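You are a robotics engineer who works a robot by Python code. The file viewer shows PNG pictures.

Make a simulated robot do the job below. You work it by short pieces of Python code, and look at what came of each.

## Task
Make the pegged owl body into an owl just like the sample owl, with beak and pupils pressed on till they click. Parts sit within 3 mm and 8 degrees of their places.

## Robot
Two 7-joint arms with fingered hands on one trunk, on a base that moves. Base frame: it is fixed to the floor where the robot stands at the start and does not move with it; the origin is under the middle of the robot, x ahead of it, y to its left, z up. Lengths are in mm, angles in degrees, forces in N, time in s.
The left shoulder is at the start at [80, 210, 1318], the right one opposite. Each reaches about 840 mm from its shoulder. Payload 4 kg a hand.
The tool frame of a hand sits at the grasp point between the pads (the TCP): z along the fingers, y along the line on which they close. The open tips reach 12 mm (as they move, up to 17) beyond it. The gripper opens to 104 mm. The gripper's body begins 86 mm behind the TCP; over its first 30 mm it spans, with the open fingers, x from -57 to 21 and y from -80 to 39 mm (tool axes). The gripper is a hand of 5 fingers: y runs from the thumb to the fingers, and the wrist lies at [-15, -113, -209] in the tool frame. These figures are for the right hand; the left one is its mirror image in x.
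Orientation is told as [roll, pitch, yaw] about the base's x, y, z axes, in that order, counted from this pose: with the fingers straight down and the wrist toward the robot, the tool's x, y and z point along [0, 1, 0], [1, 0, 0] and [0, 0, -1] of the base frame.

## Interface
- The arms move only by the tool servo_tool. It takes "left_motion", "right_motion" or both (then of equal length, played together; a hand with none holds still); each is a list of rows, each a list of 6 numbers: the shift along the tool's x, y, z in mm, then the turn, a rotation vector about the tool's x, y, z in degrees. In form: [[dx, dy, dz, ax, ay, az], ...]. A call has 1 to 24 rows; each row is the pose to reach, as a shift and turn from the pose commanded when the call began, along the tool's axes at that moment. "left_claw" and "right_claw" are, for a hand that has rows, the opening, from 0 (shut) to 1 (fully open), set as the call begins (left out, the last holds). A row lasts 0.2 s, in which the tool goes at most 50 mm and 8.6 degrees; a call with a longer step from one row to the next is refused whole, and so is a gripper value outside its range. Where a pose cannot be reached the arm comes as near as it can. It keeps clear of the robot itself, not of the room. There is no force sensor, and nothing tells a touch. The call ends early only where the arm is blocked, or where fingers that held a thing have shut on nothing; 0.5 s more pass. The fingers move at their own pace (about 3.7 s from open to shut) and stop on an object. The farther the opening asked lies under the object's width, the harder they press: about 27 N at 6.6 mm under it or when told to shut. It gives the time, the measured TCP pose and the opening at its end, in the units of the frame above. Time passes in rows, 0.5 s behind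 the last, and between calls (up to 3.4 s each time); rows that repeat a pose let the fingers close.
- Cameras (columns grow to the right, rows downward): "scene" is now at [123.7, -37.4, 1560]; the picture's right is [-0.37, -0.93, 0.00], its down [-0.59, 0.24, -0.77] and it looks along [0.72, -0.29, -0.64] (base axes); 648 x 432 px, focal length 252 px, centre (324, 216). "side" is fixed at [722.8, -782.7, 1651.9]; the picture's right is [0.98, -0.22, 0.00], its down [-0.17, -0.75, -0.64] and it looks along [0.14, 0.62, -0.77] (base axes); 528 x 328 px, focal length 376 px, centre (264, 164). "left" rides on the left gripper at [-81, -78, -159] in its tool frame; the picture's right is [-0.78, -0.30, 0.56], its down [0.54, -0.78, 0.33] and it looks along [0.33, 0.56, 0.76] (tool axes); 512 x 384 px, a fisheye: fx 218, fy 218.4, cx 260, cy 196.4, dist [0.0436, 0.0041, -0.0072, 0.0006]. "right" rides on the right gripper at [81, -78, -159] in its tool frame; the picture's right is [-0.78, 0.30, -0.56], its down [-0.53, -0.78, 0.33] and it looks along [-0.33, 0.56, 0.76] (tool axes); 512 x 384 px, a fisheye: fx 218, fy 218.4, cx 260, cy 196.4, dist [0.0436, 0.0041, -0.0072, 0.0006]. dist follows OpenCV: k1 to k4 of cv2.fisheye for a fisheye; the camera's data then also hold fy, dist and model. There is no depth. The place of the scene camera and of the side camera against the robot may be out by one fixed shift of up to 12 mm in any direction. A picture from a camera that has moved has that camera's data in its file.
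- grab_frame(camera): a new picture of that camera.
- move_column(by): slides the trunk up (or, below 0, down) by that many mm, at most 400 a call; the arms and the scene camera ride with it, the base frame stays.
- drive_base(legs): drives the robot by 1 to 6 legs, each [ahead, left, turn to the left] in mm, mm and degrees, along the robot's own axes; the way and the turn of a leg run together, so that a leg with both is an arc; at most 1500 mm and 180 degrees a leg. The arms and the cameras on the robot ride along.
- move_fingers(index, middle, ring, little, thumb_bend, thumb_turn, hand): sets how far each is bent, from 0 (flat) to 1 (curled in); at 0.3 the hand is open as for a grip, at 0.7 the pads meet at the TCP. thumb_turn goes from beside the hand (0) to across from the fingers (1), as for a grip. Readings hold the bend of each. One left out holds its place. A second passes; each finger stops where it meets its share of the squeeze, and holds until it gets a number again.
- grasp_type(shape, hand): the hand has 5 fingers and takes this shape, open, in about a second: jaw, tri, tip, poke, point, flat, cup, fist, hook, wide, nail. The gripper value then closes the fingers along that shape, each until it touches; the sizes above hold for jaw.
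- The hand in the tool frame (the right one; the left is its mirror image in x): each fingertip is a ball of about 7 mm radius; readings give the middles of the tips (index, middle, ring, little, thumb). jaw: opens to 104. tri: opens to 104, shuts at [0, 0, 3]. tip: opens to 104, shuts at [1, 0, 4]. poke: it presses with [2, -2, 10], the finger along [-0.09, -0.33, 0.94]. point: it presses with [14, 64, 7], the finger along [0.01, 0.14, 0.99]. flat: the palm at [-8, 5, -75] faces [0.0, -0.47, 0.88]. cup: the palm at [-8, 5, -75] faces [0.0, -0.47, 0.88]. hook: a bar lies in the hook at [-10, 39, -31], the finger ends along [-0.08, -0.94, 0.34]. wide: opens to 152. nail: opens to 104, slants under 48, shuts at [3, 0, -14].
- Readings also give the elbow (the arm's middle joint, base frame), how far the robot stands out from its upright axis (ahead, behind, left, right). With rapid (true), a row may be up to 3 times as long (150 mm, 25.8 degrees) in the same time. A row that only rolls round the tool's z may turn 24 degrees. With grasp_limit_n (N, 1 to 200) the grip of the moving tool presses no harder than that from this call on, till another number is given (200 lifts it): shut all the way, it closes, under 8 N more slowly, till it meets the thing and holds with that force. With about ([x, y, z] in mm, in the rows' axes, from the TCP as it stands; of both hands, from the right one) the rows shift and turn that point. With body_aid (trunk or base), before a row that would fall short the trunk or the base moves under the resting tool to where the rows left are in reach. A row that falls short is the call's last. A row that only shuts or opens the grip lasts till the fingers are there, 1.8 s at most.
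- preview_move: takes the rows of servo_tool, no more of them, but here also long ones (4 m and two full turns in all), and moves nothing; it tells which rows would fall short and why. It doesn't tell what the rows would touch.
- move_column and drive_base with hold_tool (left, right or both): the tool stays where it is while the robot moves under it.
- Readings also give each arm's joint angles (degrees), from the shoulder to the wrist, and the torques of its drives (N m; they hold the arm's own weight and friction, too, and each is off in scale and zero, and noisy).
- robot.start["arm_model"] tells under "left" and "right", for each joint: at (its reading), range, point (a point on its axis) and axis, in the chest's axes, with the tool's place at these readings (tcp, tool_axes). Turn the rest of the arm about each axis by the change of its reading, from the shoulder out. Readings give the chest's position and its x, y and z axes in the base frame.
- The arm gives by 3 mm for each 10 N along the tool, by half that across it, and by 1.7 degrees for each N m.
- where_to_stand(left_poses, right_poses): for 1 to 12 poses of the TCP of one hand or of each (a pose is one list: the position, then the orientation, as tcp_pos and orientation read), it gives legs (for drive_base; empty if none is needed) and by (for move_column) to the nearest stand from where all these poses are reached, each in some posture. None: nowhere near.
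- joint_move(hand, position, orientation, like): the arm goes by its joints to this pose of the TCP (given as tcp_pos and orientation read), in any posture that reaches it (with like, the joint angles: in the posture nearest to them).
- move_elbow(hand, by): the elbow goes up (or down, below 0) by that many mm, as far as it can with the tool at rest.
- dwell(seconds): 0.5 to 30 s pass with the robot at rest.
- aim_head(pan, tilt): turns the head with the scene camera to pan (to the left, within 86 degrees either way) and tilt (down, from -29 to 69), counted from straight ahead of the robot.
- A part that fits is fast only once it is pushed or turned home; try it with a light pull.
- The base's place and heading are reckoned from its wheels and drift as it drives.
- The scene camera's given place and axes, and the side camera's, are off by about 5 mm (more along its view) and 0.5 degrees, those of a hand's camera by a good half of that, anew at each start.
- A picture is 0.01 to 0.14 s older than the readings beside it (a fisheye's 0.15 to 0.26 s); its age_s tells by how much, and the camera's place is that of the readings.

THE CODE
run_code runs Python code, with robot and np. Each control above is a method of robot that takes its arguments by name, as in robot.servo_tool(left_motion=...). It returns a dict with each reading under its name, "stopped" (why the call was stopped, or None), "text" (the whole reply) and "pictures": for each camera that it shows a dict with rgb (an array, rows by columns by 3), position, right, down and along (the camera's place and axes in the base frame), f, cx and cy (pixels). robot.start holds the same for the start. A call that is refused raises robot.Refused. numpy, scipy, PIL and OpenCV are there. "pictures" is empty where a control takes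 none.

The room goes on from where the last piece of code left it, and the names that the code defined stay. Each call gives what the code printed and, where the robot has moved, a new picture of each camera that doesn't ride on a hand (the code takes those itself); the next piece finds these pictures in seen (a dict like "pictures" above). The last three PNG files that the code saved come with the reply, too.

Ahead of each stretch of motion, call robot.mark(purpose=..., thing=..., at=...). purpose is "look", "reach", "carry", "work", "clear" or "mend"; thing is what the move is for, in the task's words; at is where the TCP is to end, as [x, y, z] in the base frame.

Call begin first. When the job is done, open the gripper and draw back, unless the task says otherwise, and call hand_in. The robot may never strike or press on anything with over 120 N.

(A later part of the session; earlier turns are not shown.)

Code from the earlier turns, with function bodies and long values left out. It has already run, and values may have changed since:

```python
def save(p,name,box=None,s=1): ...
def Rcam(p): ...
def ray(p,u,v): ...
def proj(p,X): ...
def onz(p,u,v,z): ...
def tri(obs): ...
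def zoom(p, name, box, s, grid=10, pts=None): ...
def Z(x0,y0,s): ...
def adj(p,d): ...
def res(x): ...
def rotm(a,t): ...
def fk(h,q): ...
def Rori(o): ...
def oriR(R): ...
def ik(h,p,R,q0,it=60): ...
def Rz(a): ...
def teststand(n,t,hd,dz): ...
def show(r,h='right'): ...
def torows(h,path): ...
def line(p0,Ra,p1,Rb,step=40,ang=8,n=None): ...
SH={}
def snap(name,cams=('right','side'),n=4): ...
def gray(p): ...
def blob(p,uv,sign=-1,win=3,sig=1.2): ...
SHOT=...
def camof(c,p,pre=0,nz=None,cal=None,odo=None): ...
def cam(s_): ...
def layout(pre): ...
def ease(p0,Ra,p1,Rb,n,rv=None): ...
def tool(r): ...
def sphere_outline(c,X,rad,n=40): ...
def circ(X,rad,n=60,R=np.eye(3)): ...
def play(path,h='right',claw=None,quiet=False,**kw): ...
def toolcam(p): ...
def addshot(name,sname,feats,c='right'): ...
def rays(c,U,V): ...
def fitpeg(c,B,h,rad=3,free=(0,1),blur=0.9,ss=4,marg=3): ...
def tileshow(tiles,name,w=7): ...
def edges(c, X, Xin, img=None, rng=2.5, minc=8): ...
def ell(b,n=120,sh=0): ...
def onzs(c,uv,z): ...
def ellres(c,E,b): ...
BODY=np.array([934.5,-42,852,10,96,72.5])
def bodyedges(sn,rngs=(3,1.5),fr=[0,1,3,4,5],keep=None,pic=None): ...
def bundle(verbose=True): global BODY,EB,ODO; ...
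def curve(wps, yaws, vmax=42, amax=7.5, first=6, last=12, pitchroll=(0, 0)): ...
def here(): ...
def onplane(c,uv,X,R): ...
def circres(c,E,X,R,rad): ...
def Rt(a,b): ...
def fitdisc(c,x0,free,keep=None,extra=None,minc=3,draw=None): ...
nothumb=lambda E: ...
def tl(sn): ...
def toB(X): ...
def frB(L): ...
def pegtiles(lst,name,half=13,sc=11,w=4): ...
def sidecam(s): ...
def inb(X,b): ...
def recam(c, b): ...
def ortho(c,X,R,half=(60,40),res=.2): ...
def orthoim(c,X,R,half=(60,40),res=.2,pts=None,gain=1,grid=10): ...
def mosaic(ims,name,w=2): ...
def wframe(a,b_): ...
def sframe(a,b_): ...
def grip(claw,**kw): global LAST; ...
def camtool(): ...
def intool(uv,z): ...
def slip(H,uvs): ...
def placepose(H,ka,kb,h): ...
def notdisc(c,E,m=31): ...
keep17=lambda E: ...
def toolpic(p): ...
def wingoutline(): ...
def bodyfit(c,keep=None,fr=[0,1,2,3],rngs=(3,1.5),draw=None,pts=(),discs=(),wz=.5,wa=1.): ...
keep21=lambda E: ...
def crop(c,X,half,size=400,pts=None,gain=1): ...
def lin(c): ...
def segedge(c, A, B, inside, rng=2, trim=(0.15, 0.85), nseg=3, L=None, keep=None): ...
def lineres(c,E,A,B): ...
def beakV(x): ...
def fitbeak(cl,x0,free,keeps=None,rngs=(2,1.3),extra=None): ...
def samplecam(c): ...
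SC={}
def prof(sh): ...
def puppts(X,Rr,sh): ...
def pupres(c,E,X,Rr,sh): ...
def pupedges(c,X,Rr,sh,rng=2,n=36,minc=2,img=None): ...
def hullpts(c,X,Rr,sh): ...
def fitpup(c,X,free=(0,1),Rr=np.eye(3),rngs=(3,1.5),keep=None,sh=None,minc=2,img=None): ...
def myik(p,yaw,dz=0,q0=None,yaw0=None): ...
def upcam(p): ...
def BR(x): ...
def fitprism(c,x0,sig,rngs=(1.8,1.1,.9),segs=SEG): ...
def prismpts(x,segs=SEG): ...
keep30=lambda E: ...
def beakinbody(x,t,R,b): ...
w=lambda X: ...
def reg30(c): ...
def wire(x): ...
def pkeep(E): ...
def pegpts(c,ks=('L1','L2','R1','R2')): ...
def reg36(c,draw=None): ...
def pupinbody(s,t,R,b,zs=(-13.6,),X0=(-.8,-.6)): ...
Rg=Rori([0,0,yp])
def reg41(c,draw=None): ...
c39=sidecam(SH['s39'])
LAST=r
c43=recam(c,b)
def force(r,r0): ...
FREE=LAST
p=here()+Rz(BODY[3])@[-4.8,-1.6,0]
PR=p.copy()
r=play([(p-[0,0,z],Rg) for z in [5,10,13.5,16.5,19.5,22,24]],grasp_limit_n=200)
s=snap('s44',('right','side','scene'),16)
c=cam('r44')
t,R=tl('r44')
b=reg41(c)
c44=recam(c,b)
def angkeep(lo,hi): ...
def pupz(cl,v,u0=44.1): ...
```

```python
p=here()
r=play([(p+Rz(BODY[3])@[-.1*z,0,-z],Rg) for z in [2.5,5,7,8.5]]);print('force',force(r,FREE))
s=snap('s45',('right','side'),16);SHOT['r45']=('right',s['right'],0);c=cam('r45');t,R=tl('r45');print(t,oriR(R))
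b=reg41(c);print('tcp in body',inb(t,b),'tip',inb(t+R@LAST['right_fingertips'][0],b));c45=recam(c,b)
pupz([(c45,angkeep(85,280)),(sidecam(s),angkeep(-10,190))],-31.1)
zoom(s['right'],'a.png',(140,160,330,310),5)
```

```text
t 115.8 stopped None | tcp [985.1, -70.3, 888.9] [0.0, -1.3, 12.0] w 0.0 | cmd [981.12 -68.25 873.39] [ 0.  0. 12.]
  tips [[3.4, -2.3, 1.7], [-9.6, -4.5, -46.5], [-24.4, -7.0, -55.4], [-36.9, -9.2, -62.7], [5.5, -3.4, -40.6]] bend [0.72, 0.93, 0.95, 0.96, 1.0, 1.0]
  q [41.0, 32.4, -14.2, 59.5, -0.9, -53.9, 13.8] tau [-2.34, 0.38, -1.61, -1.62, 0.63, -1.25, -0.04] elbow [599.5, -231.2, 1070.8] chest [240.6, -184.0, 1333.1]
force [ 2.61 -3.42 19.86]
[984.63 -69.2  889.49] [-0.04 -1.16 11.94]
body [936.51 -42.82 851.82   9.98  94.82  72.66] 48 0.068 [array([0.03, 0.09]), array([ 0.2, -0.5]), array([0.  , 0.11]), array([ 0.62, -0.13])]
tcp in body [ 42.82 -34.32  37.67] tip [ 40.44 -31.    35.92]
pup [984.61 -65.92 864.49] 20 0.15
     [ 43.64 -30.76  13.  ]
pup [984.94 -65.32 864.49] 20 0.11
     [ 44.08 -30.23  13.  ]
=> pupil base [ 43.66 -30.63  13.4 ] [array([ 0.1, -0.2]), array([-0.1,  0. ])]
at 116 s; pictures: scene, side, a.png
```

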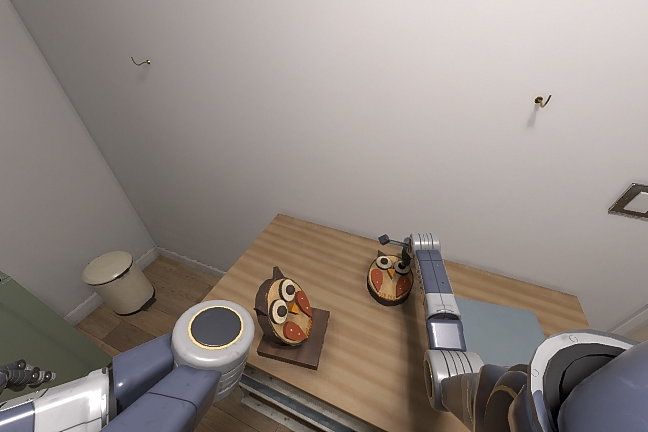

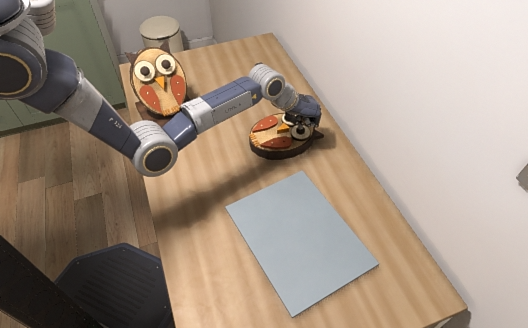

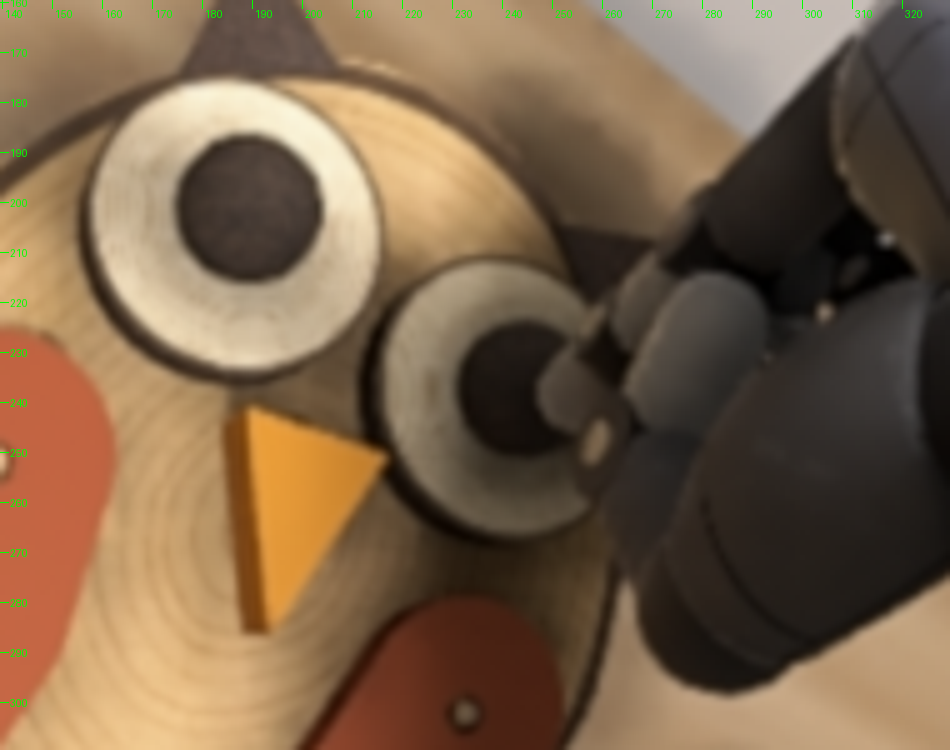

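```python
robot.mark(purpose='work',thing='left pupil, press till it clicks',at=[972,-8,889])
PL=PR+Rz(BODY[3])@[.5,62.6,0];at=lambda P_,z:np.array([P_[0],P_[1],z])
pts=[at(PR,881),at(PR,890),at(PR,898),at(PR*.75+PL*.25,903),at(PR*.35+PL*.65,903),at(PR*.05+PL*.95,900),at(PL,895),at(PL,891),at(PL,886.5),at(PL,882),at(PL,877.5),at(PL,873.5)]
r=play([(q,Rg) for q in pts]);print('force',force(r,SH['s38']['r']))
s=snap('s46',('right','side'),16);SHOT['r46']=('right',s['right'],0);c=cam('r46');t,R=tl('r46');print(t,oriR(R))
b=reg36(c);print('tcp in body',inb(t,b),'tip',inb(t+R@LAST['right_fingertips'][0],b));c46=recam(c,b)
SHOT['r38']=('right',SH['s38']['right'],0);c38=recam(cam('r38'),reg36(cam('r38')))
print('left before');pupz([(c38,angkeep(85,280)),(c39,angkeep(-10,190))],31.1)
print('left now');pupz([(c46,angkeep(85,280)),(sidecam(s),angkeep(-10,190))],31.1)
print('right, released');pupz([(c45,angkeep(85,280)),(sidecam(s),angkeep(-10,190))],-31.1)
zoom(s['right'],'a.png',(140,160,330,384),4);zoom(s['side'],'c.png',(245,75,335,160),10)
```

```text
t 118.7 stopped None | tcp [976.6, -6.5, 888.7] [0.3, -1.3, 12.2] w 0.0 | cmd [971.53  -6.38 873.5 ] [ 0.  0. 12.]
  tips [[3.0, -4.0, 1.6], [-9.6, -4.5, -46.5], [-24.4, -7.0, -55.4], [-36.9, -9.2, -62.7], [5.5, -3.4, -40.6]] bend [0.72, 0.93, 0.95, 0.96, 1.0, 1.0]
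  q [33.0, 35.9, -15.1, 54.4, -5.6, -53.5, 24.0] tau [-1.53, 0.44, -1.05, -2.56, 0.54, -1.79, -0.11] elbow [609.3, -204.2, 1077.6] chest [241.1, -183.5, 1333.2]
force [ 2.91 -1.19 21.07]
[975.68  -5.41 888.22] [ 0.13 -1.35 12.07]
body [935.82 -42.49 851.3    9.97  94.82  72.66] 38 0.1 [array([0.35, 0.14]), array([ 0.21, -0.29]), array([0.79, 0.17]), array([ 0.9 , -0.07])]
tcp in body [45.69 29.62 36.91] tip [41.62 32.48 35.23]
body [936.07 -43.94 851.06  10.    94.82  72.66] 37 0.066 [array([0.14, 0.1 ]), array([ 0.18, -0.37]), array([ 0.91, -0.04]), array([ 0.73, -0.02])]
left before
pup [973.47  -4.47 864.49] 15 0.16
     [43.4  31.69 13.  ]
pup [974.49  -3.05 864.49] 20 0.12
     [44.65 32.91 13.  ]
=> pupil base [43.62 31.94 13.81] [array([ 0.3, -0.5]), array([-0.2,  0.1])]
left now
pup [973.53  -4.48 864.49] 20 0.12
     [43.46 31.66 13.  ]
pup [974.2   -4.97 864.49] 20 0.17
     [44.02 31.07 13.  ]
=> pupil base [43.97 31.41 12.53] [array([ 0.2, -0.2]), array([-0.1,  0. ])]
right, released
pup [984.61 -65.92 864.49] 20 0.15
     [ 43.64 -30.76  13.  ]
pup [984.75 -65.23 864.49] 20 0.14
     [ 43.9  -30.11  13.  ]
=> pupil base [ 43.52 -30.57  13.51] [array([ 0.1, -0.1]), array([-0.,  0.])]
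at 119 s; pictures: scene, side, a.png, c.png
```

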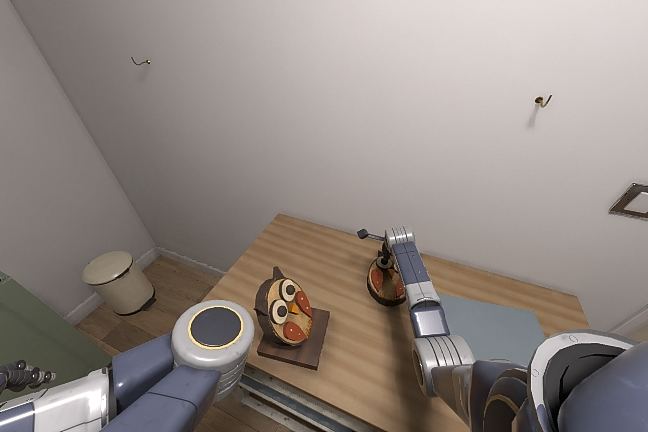

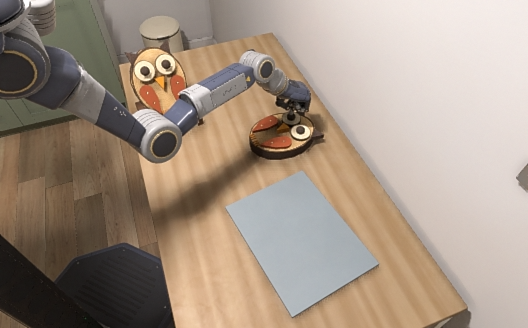

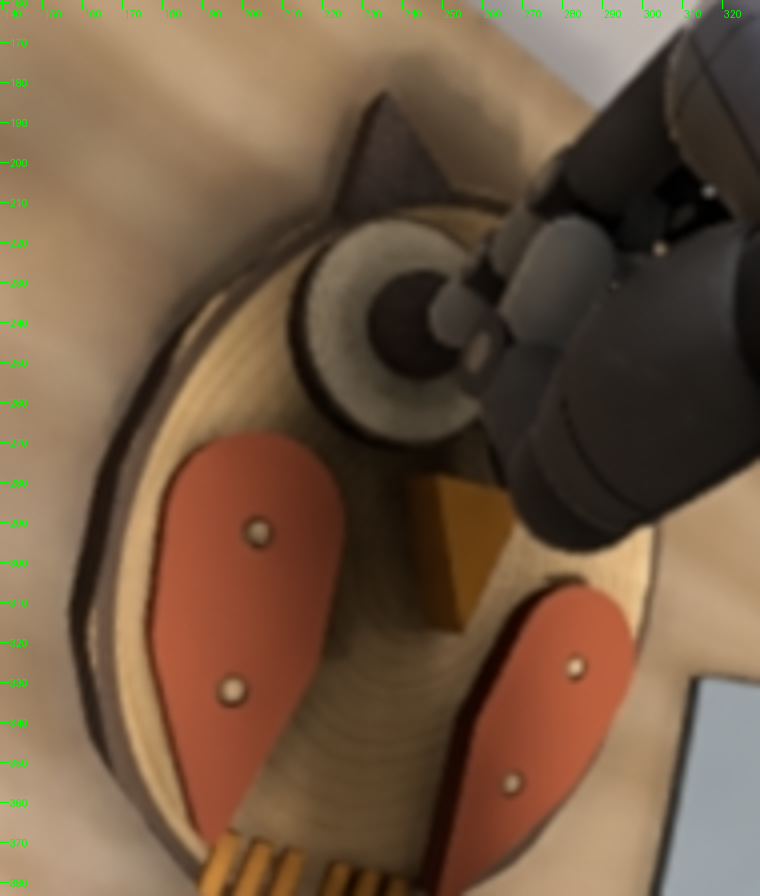

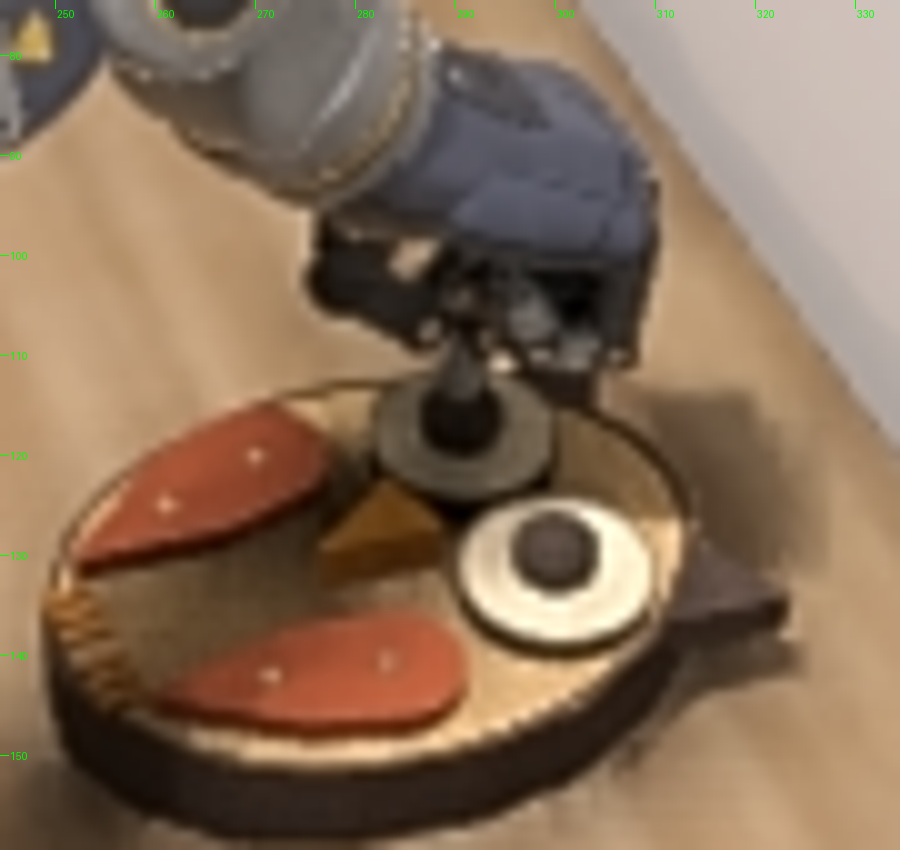

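```python
def cmdB(L): return np.array([986.41,-65.69,905.89])+Rz(BODY[3])@(np.array(L,float)-[44.58,-32.04,54.3])
TIP=np.array([0,2.5,-3.])   # ball from TCP in body axes
N0=cmdB(np.array([-17.5,-15.8,16.5])-TIP);print(N0)
robot.mark(purpose='mend',thing='beak, turn it straight on its peg',at=[round(v) for v in N0])
pts=[at(PL,881),at(PL,890),at(PL,898),at(PL*.75+N0*.25,902),at(PL*.35+N0*.65,900),at(PL*.06+N0*.94,893),at(N0,884),at(N0,876),N0]
r=play([(q,Rg) for q in pts])
s=snap('s47',('right','side'),24);SHOT['r47']=('right',s['right'],0);c=cam('r47');t,R=tl('r47');print(t,oriR(R))
zoom(s['right'],'a.png',(130,100,340,340),4);zoom(s['side'],'c.png',(235,85,335,165),10)
```

```text
[922.88 -62.99 871.09]
t 120.8 stopped None | tcp [921.8, -65.2, 869.5] [-0.2, 0.0, 12.1] w 0.0 | cmd [922.88 -62.99 871.09] [ 0.  0. 12.]
  tips [[1.9, 1.8, 2.8], [-9.6, -4.5, -46.5], [-24.4, -7.0, -55.4], [-36.9, -9.2, -62.7], [6.0, -3.0, -40.4]] bend [0.71, 0.93, 0.95, 0.96, 1.0, 1.0]
  q [40.4, 21.3, -15.7, 72.4, -4.7, -57.3, 17.1] tau [-0.53, 10.05, 0.03, 6.43, -0.37, 0.93, 0.11] elbow [546.6, -237.0, 1046.8] chest [243.8, -183.9, 1331.8]
[922.53 -63.95 870.89] [-0.23  0.1  12.11]
at 121 s; pictures: scene, side, a.png, c.png
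```

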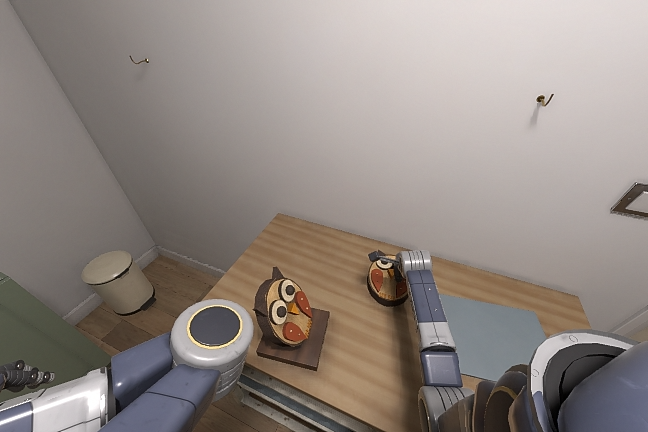

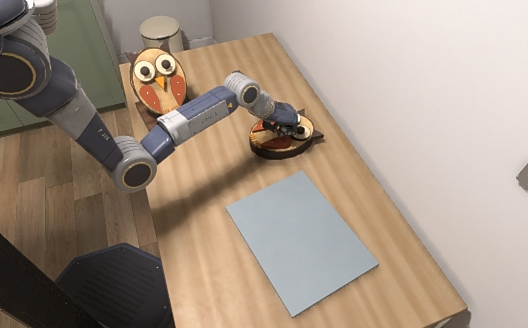

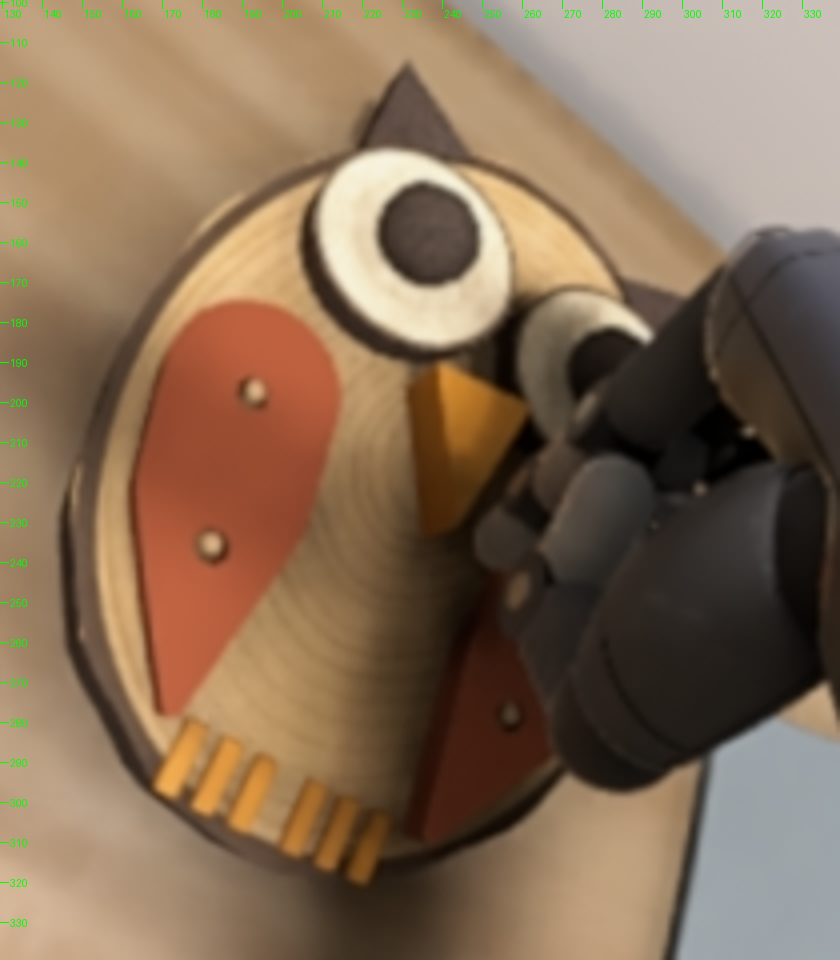

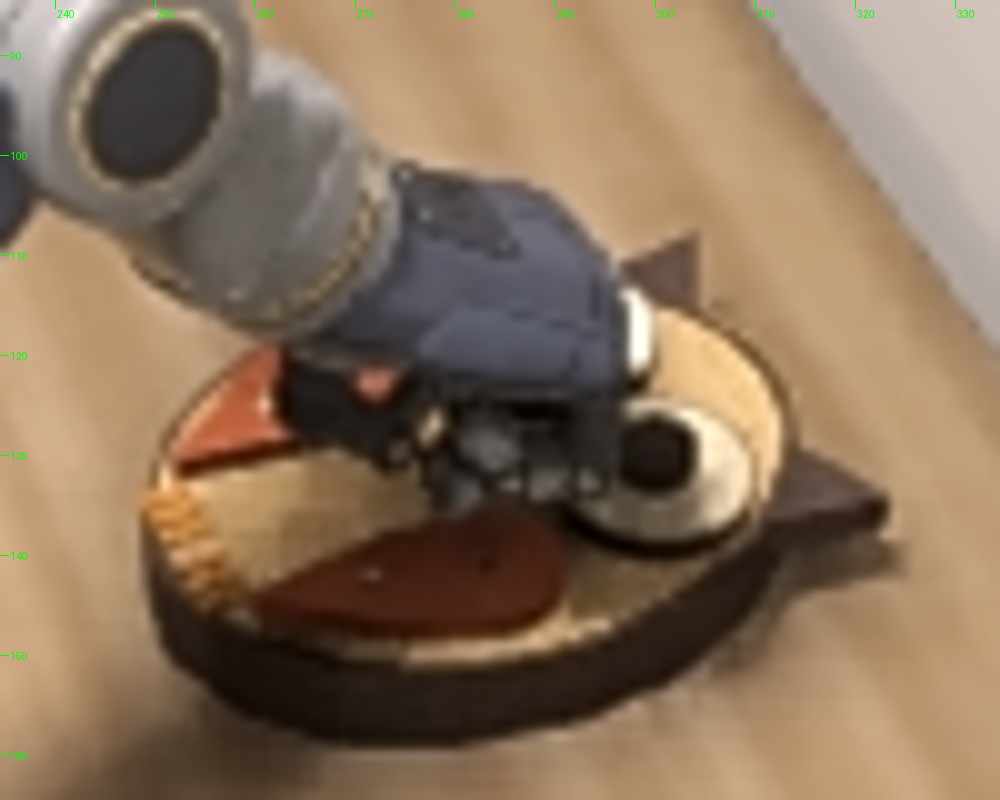

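```python
def reg47(c,draw=None): return bodyfit(c,lambda E:notdisc(c,E)&((E[:,0]<215)|(E[:,1]<170)),pts=pegpts(c,('L1','L2','R2')),draw=draw)
def beakang(cc,ang,z=19.0):
    x0=np.array([*frB(np.array([5.3,.5,z])-Rz(ang)@[9.4,0,0]),BODY[3]+ang,35,13]);x=fitbeak([cc],x0,[0,1,3],rngs=(2.5,1.5,1))
    print('   angle',round(x[3]-BODY[3],1),'base',toB(x[:3]),'centroid',toB(beakV(x).mean(0)),'tip',toB(beakV(x)[0]));return x
b=reg47(c);c47=recam(c,b);beakang(c47,192)
ball=inb(t+R@LAST['right_fingertips'][0],b);print('ball',ball,'seen',toB(onz(c47,254.8,234.6,BODY[2]+ball[2])),'tcp',inb(t,b))
nrm=np.array([-.35,-.937]);vt=.5-(15.7-nrm[0]*(ball[0]-5.3))/.937;dv=vt-ball[1];print(vt,dv)
if 5<dv<11:
    p=here();r=play([(p+Rz(BODY[3])@[0,dv*f,0],Rg) for f in [.3,.55,.72,.87,1]])
    s=snap('s48',('right','side'),24);SHOT['r48']=('right',s['right'],0);c=cam('r48');t,R=tl('r48');b=reg47(c);c48=recam(c,b);print('ball',inb(t+R@LAST['right_fingertips'][0],b));x=beakang(c48,182)
    mosaic([orthoim(cc,frB([5.3,0,19]),Rz(BODY[3]),(40,30),.14,gain=1.7) for cc in [c47,c48]],'a.png')
```

```text
body [935.24 -42.05 849.9    9.99  94.82  72.66] 47 0.072 [array([0.03, 0.07]), array([ 0.32, -0.4 ]), array([0.29, 0.1 ])]
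beak [949.76 -38.05 870.49 202.5   35.    13.  ] res [-0.1 -0.  -0.  -0.1 -0.1  0.  -0.  -0.  -0.2]
   angle 192.5 base [14.19  2.75 19.  ] centroid [ 2.8   0.24 19.  ] tip [-19.99  -4.79  19.  ]
ball [-14.59 -17.41  18.18] seen [-16.98 -16.04  18.18] tcp [-16.31 -19.36  20.99]
-8.826713230323785 8.582932355483434
t 122.1 stopped None | tcp [922.4, -55.4, 871.6] [-0.2, 0.0, 12.1] w 0.0 | cmd [921.39 -54.54 871.09] [ 0.  0. 12.]
  tips [[1.9, 1.8, 2.8], [-9.6, -4.5, -46.5], [-24.4, -7.0, -55.4], [-36.9, -9.2, -62.7], [6.0, -3.0, -40.4]] bend [0.71, 0.93, 0.95, 0.96, 1.0, 1.0]
  q [39.3, 21.9, -15.9, 71.9, -5.5, -57.5, 18.7] tau [-0.49, 10.78, 0.09, 6.03, -0.31, 0.86, 0.1] elbow [550.4, -236.4, 1048.3] chest [243.7, -183.8, 1331.8]
body [936.89 -43.2  852.31   9.96  94.82  72.66] 46 0.082 [array([0.1 , 0.15]), array([ 0.19, -0.47]), array([0.02, 0.23])]
ball [-15.44  -8.54  16.71]
beak [950.27 -40.13 870.49 189.27  35.    13.  ] res [ 0.4 -0.   0.   0.2  0.2  0.   0. ]
   angle 179.2 base [14.34  0.62 19.  ] centroid [ 2.67  0.78 19.  ] tip [-20.66   1.1   19.  ]
at 122 s; pictures: scene, side, a.png
```

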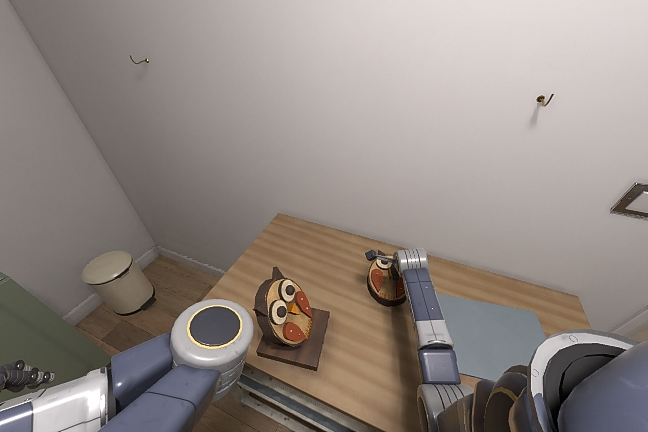

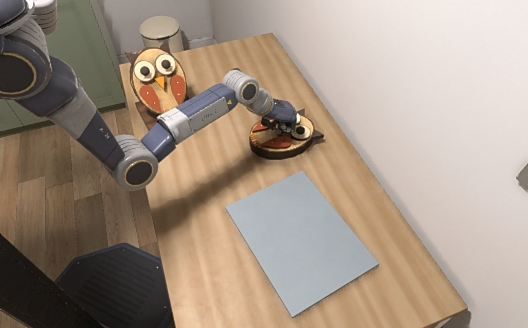

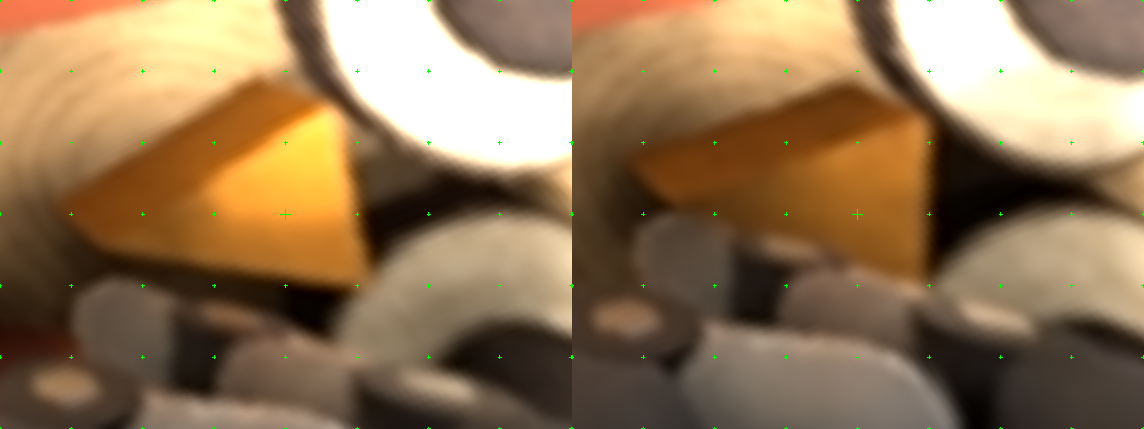

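```python
p=here();ball=np.array([-16.2,-8.2,17.4]);Bc=lambda L:p+Rz(BODY[3])@(np.array(L,float)-ball)
robot.mark(purpose='work',thing='beak, press till it clicks',at=[round(v) for v in Bc([2.3,.4,27])])
r=play([(Bc(L),Rg) for L in [[-16.8,-11,18.5],[-16.5,-13,25],[-13,-11,33],[-5,-4.5,36],[1,-.5,35],[2.3,.4,32.5]]])
s=snap('s49',('right','side'),24);SHOT['r49']=('right',s['right'],0);c=cam('r49');t,R=tl('r49');FREE=LAST
def reg49(c,draw=None): return bodyfit(c,lambda E:notdisc(c,E)&((E[:,0]<215)|(E[:,1]<180)),pts=pegpts(c,('L1','L2','R2')),draw=draw)
b=reg49(c);c49=recam(c,b);print('ball',inb(t+R@LAST['right_fingertips'][0],b))
mosaic([orthoim(cc,frB([5.3,0,19]),Rz(BODY[3]),(40,30),.14,gain=g) for cc,g in [(c49,2.5),(sidecam(s),1.5)]],'a.png')
VIS=[(2,0,(.1,.85),4),(5,3,(.1,.85),4),(0,3,(.2,.8),1),(2,5,(.2,.8),1),(1,0,(.7,.9),1),(2,1,(.08,.3),1)]
x=fitprism(c49,[*frB([3.5,.6,19]),0,0,BODY[3]+179],[3,3,.01,2,2,20],segs=VIS);print(toB(x[:3]),x[5]-BODY[3])
crop(c49,x[:3],35,600,prismpts(x,VIS),2.2).save('b.png')
```

```text
t 123.7 stopped None | tcp [937.9, -45.3, 887.1] [-0.2, 0.0, 12.1] w 0.0 | cmd [938.1  -42.84 886.19] [ 0.  0. 12.]
  tips [[1.9, 1.8, 2.8], [-9.6, -4.5, -46.5], [-24.4, -7.0, -55.4], [-36.9, -9.2, -62.7], [6.0, -3.0, -40.4]] bend [0.71, 0.93, 0.95, 0.96, 1.0, 1.0]
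  q [37.9, 26.1, -15.6, 69.3, -4.9, -59.2, 19.4] tau [-0.3, 11.61, 0.26, 5.94, -0.29, 0.9, 0.08] elbow [568.9, -229.3, 1054.6] chest [243.7, -183.8, 1331.8]
body [937.64 -41.94 851.75  10.07  94.82  72.66] 44 0.062 [array([0.13, 0.06]), array([-0.03, -0.55]), array([0.56, 0.1 ])]
ball [ 2.59 -0.16 32.67]
prism [939.85 -41.26 870.49  -4.73  -1.4  188.04] hole [940.27 -42.69 853.25] [-0.1  0.2  0.3  0.1  0.1 -0.  -0.5  0.1 -0.1  0.   0.2]
[ 3.88  1.32 19.  ] 177.99104697580484
at 124 s; pictures: scene, side, a.png, b.png
```

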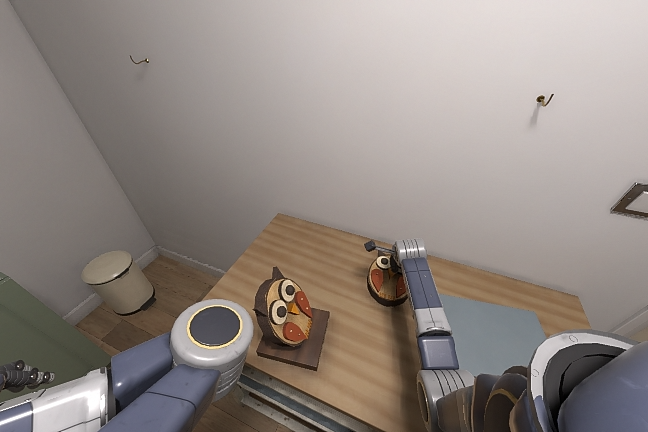

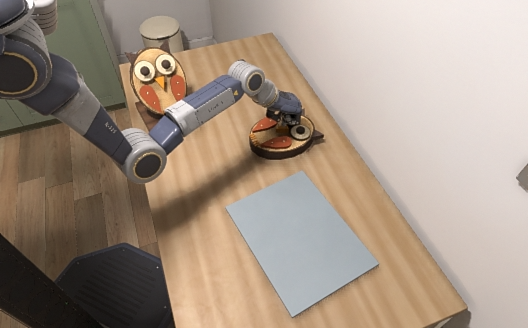

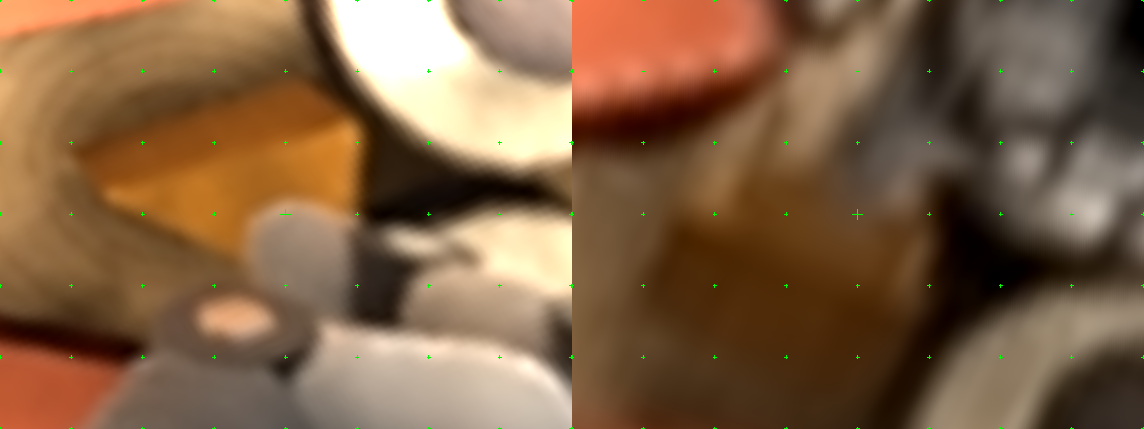

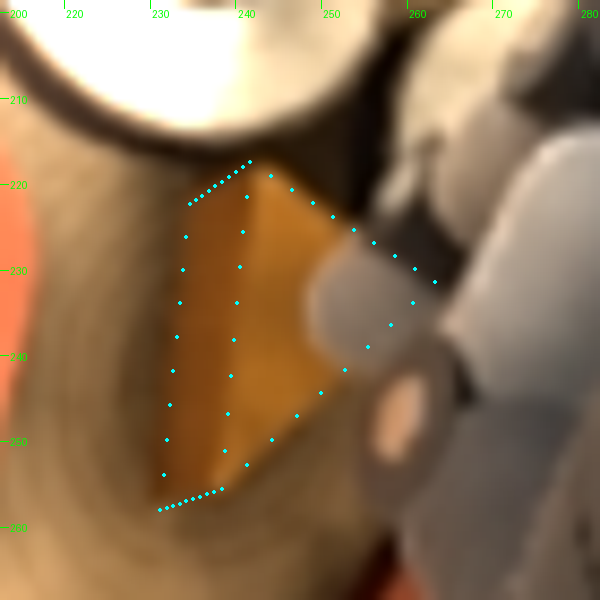

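```python
p=here()+Rz(BODY[3])@[-.3,.5,0];PBK=p.copy()
r=play([(p+Rz(BODY[3])@[-.04*z,0,-z],Rg) for z in [2.5,4.5,7,10.5,14.5,19,23]]);print('force',force(r,FREE))
s=snap('s50',('right','side'),24);SHOT['r50']=('right',s['right'],0);c=cam('r50');t,R=tl('r50')
b=reg49(c);c50=recam(c,b);print('ball',inb(t+R@LAST['right_fingertips'][0],b))
x=fitprism(c50,[*frB([4.5,.4,17.7]),0,0,BODY[3]+179],[3,3,.01,2,2,20],segs=VIS);print(toB(x[:3]),x[5]-BODY[3])
mosaic([orthoim(cc,frB([5.3,0,18]),Rz(BODY[3]),(40,30),.14,gain=g) for cc,g in [(c49,2.5),(c50,2.5),(sidecam(SH['s49']),2),(sidecam(s),2)]],'a.png')
```

```text
t 125.6 stopped None | tcp [942.3, -42.9, 879.7] [0.1, -1.3, 12.0] w 0.0 | cmd [936.82 -42.56 863.19] [ 0.  0. 12.]
  tips [[2.7, -3.8, 0.6], [-9.6, -4.5, -46.5], [-24.4, -7.0, -55.4], [-36.9, -9.2, -62.7], [6.1, -3.5, -40.7]] bend [0.72, 0.93, 0.95, 0.96, 1.0, 1.0]
  q [37.6, 26.3, -15.4, 66.7, -5.5, -55.6, 20.2] tau [-2.84, -2.2, -1.97, -3.5, 1.11, -1.96, -0.11] elbow [570.0, -227.7, 1056.6] chest [240.3, -185.1, 1332.4]
force [ 4.85 -3.13 22.37]
body [937.24 -42.9  851.58  10.06  94.82  72.66] 43 0.078 [array([0.14, 0.14]), array([ 0.04, -0.59]), array([ 0.5 , -0.15])]
ball [ 1.26  0.98 27.83]
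prism [940.03 -41.88 869.19  -4.18  -0.39 186.95] hole [940.15 -43.14 851.93] [-0.2  0.1  0.   0.   0.1 -0.4 -0.   0.  -0.  -0.2]
[ 3.95  0.68 17.7 ] 176.90713089042092
at 126 s; pictures: scene, side, a.png
```

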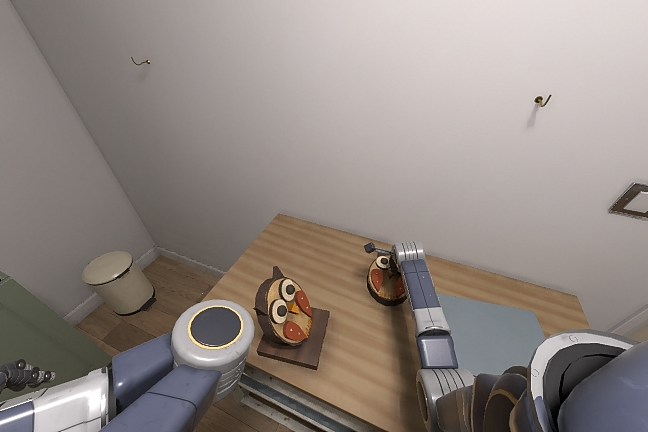

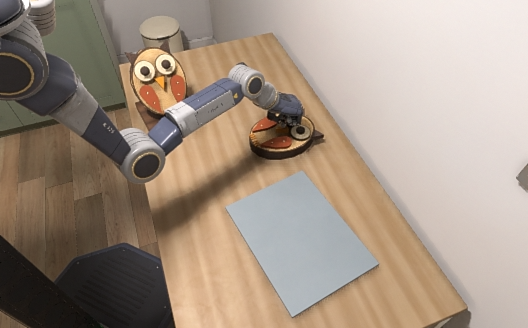

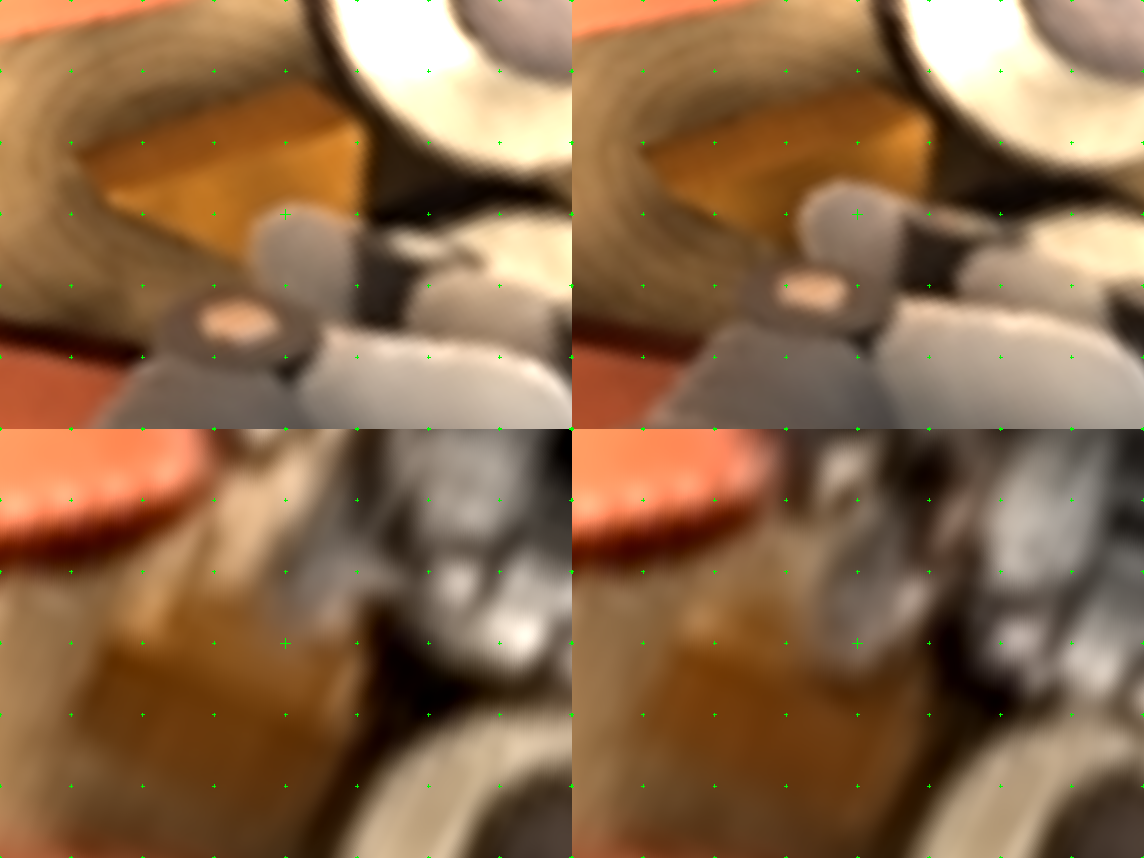

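```python
GL=cmdB([44,31.3,24.4]);print(GL)
robot.mark(purpose='reach',thing='left pupil, to try it with a light pull',at=[round(v) for v in GL])
pts=[at(PBK,871),at(PBK,881),at(PBK,892),at(PBK*.8+GL*.2,902),at(PBK*.35+GL*.65,907),at(GL,908)]
r=play([(q,Rg) for q in pts],quiet=True)
r=robot.grasp_type(shape='tip',hand='right');LAST=r;show(r)
s=snap('s51',('right','side','scene'),24);SHOT['r51']=('right',s['right'],0);c=cam('r51');t,R=tl('r51')
b=bodyfit(c,lambda E:notdisc(c,E)&(E[:,0]<215),pts=pegpts(c));c51=recam(c,b);print('tcp',inb(t,b))
zoom(s['right'],'a.png',(130,160,340,384),4);zoom(s['side'],'c.png',(235,75,335,165),10)
```

```text
[974.79  -3.42 875.99]
t 128.2 stopped None | tcp [975.3, -5.5, 907.7] [-0.2, 0.1, 12.1] w 96.1 | cmd [974.79  -3.42 908.  ] [ 0.  0. 12.]
  tips [[-0.2, 56.4, 2.6], [-9.6, -4.5, -46.5], [-24.4, -7.0, -55.4], [-36.4, -8.4, -61.7], [-0.2, -57.8, 2.0]] bend [0.32, 0.93, 0.95, 0.96, 0.34, 0.98]
  q [34.4, 36.9, -17.2, 58.1, -3.8, -59.1, 23.5] tau [-0.32, 13.45, 0.35, 6.01, -0.36, 0.82, 0.06] elbow [614.1, -205.9, 1081.8] chest [243.9, -182.9, 1332.7]
body [936.09 -42.97 851.38  10.04  94.82  72.66] 33 0.083 [array([-0.16,  0.11]), array([ 0.06, -0.39]), array([ 0.2 , -0.08]), array([ 0.33, -0.32])]
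tcp [45.24 29.61 57.9 ]
at 128 s; pictures: scene, side, a.png, c.png
```

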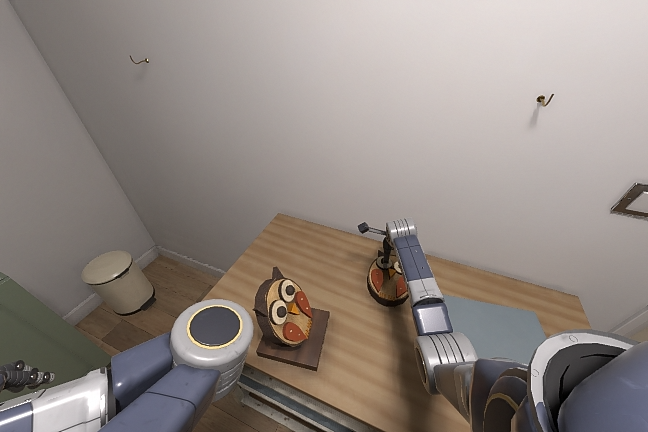

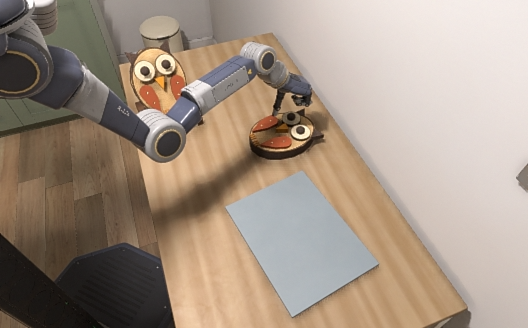

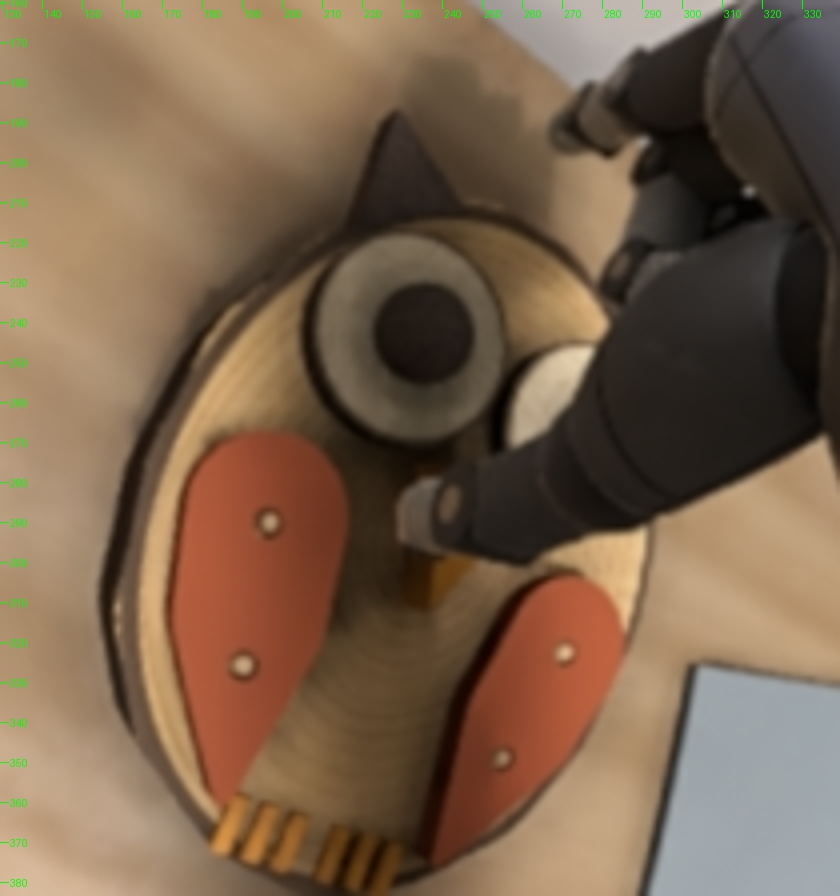

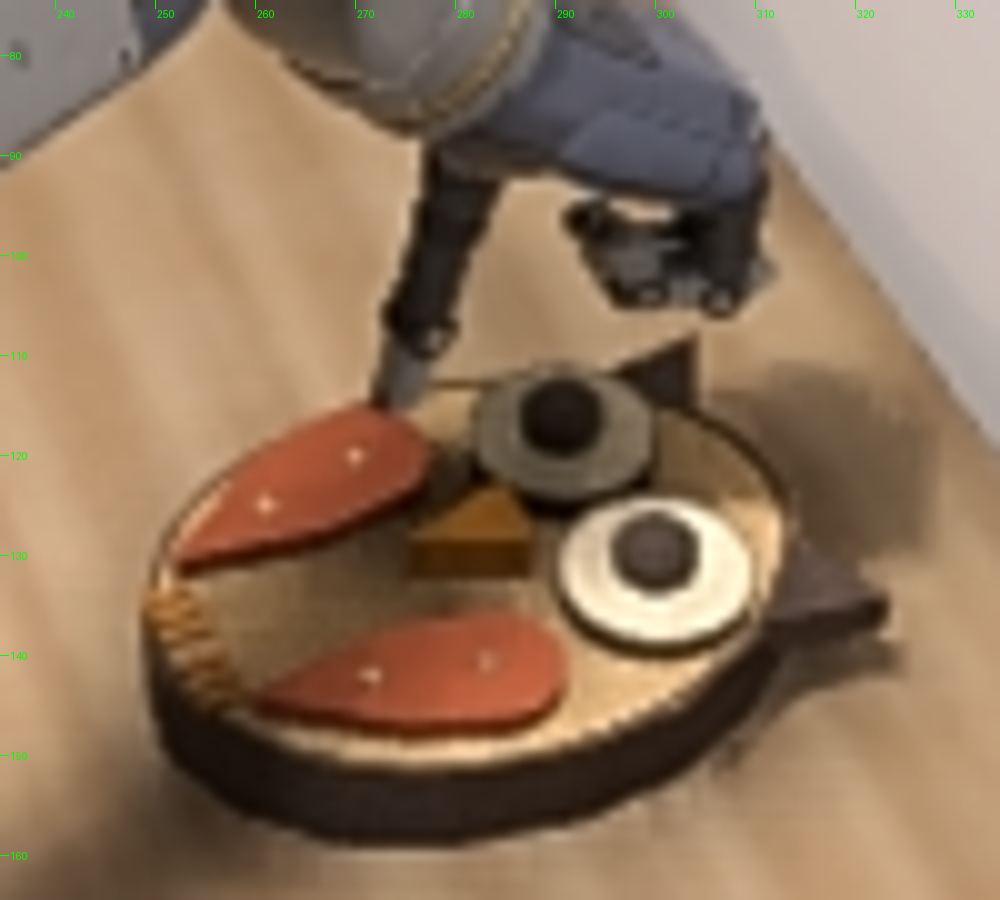

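```python
GL=here()+Rz(BODY[3])@[-1.0,1.6,0]
r=play([(at(GL,z),Rg) for z in list(np.linspace(907,889,10))+[884,879,875.5]],claw=0.31,quiet=True)
robot.mark(purpose='work',thing='left pupil, light pull',at=[round(GL[0]),round(GL[1]),880])
grip(0.15,grasp_limit_n=4)
s=snap('s52',('right','side'),16);SHOT['r52']=('right',s['right'],0);c=cam('r52');t,R=tl('r52');b=reg36(c);c52=recam(c,b);print('tcp',inb(t,b))
pupz([(c52,angkeep(135,250)),(sidecam(s),angkeep(40,130))],31.1)
r=play([(at(GL,z),Rg) for z in [876.8,878.3,880]])
s=snap('s53',('right','side'),16);SHOT['r53']=('right',s['right'],0);c=cam('r53');t,R=tl('r53');b=reg36(c);c53=recam(c,b);print('tcp',inb(t,b))
pupz([(c53,angkeep(135,250)),(sidecam(s),angkeep(40,130))],31.1)
mosaic([zoom(np.clip(SH[k]['right']['rgb']*2,0,255),'/tmp/t.jpg',(200,190,300,290),5) for k in ['s52','s53']]+[zoom(np.clip(SH[k]['side']['rgb']*1.3,0,255),'/tmp/t.jpg',(255,92,326,163),7) for k in ['s52','s53']],'a.png')
```

```text
t 132.4 stopped None | tcp [975.2, -3.9, 876.2] [-0.2, 0.1, 12.1] w 25.1 | cmd [973.53  -2.02 875.5 ] [ 0.  0. 12.]
  tips [[-0.5, 18.6, 4.6], [-9.3, -3.1, -49.8], [-25.4, -7.2, -59.1], [-35.9, -8.0, -65.1], [-0.5, -20.0, 3.5]] bend [0.62, 0.95, 0.97, 0.98, 0.6, 1.0]
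  q [33.5, 36.3, -17.2, 52.5, -4.9, -53.4, 25.2] tau [-0.23, 12.81, 0.28, 5.08, -0.27, 0.7, 0.03] elbow [612.1, -205.5, 1078.9] chest [244.2, -183.5, 1332.6]
body [935.52 -43.73 852.15   9.96  94.82  72.66] 37 0.06 [array([-0.09,  0.09]), array([-0.04, -0.58]), array([0.72, 0.1 ]), array([ 0.57, -0.17])]
tcp [44.62 32.22 23.94]
pup [973.07  -4.23 864.49] 12 0.17
     [43.04 31.99 13.  ]
pup [973.66  -5.34 864.49] 10 0.12
     [43.43 30.79 13.  ]
=> pupil base [43.67 31.53 12.12] [array([ 0.1, -0.2]), array([-0.1,  0. ])]
t 133.5 stopped None | tcp [974.2, -3.1, 881.8] [-0.2, 0.0, 12.1] w 23.2 | cmd [973.53  -2.02 880.  ] [ 0.  0. 12.]
  tips [[0.6, 15.0, 3.0], [-8.3, -3.2, -55.0], [-24.0, -5.4, -62.3], [-36.0, -5.5, -67.1], [0.4, -17.1, 1.6]] bend [0.65, 0.98, 0.99, 1.0, 0.62, 1.0]
  q [33.5, 36.3, -17.1, 53.6, -4.9, -54.3, 25.0] tau [-0.63, 13.2, 0.28, 5.29, -0.27, 0.76, 0.11] elbow [613.3, -206.3, 1079.2] chest [244.0, -183.6, 1332.7]
body [934.59 -44.31 854.95   9.99  94.82  72.66] 36 0.118 [array([0.4 , 0.12]), array([ 0.19, -0.28]), array([0.97, 0.02]), array([ 1.03, -0.24])]
tcp [44.7  32.45 27.92]
pup [973.15  -4.26 864.49] 12 0.11
     [43.12 31.95 13.  ]
pup [973.3   -5.35 864.49] 10 0.08
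     [43.08 30.85 13.  ]
=> pupil base [43.49 31.58 12.2 ] [array([-0.,  0.]), array([ 0., -0.])]
at 134 s; pictures: scene, side, a.png
```

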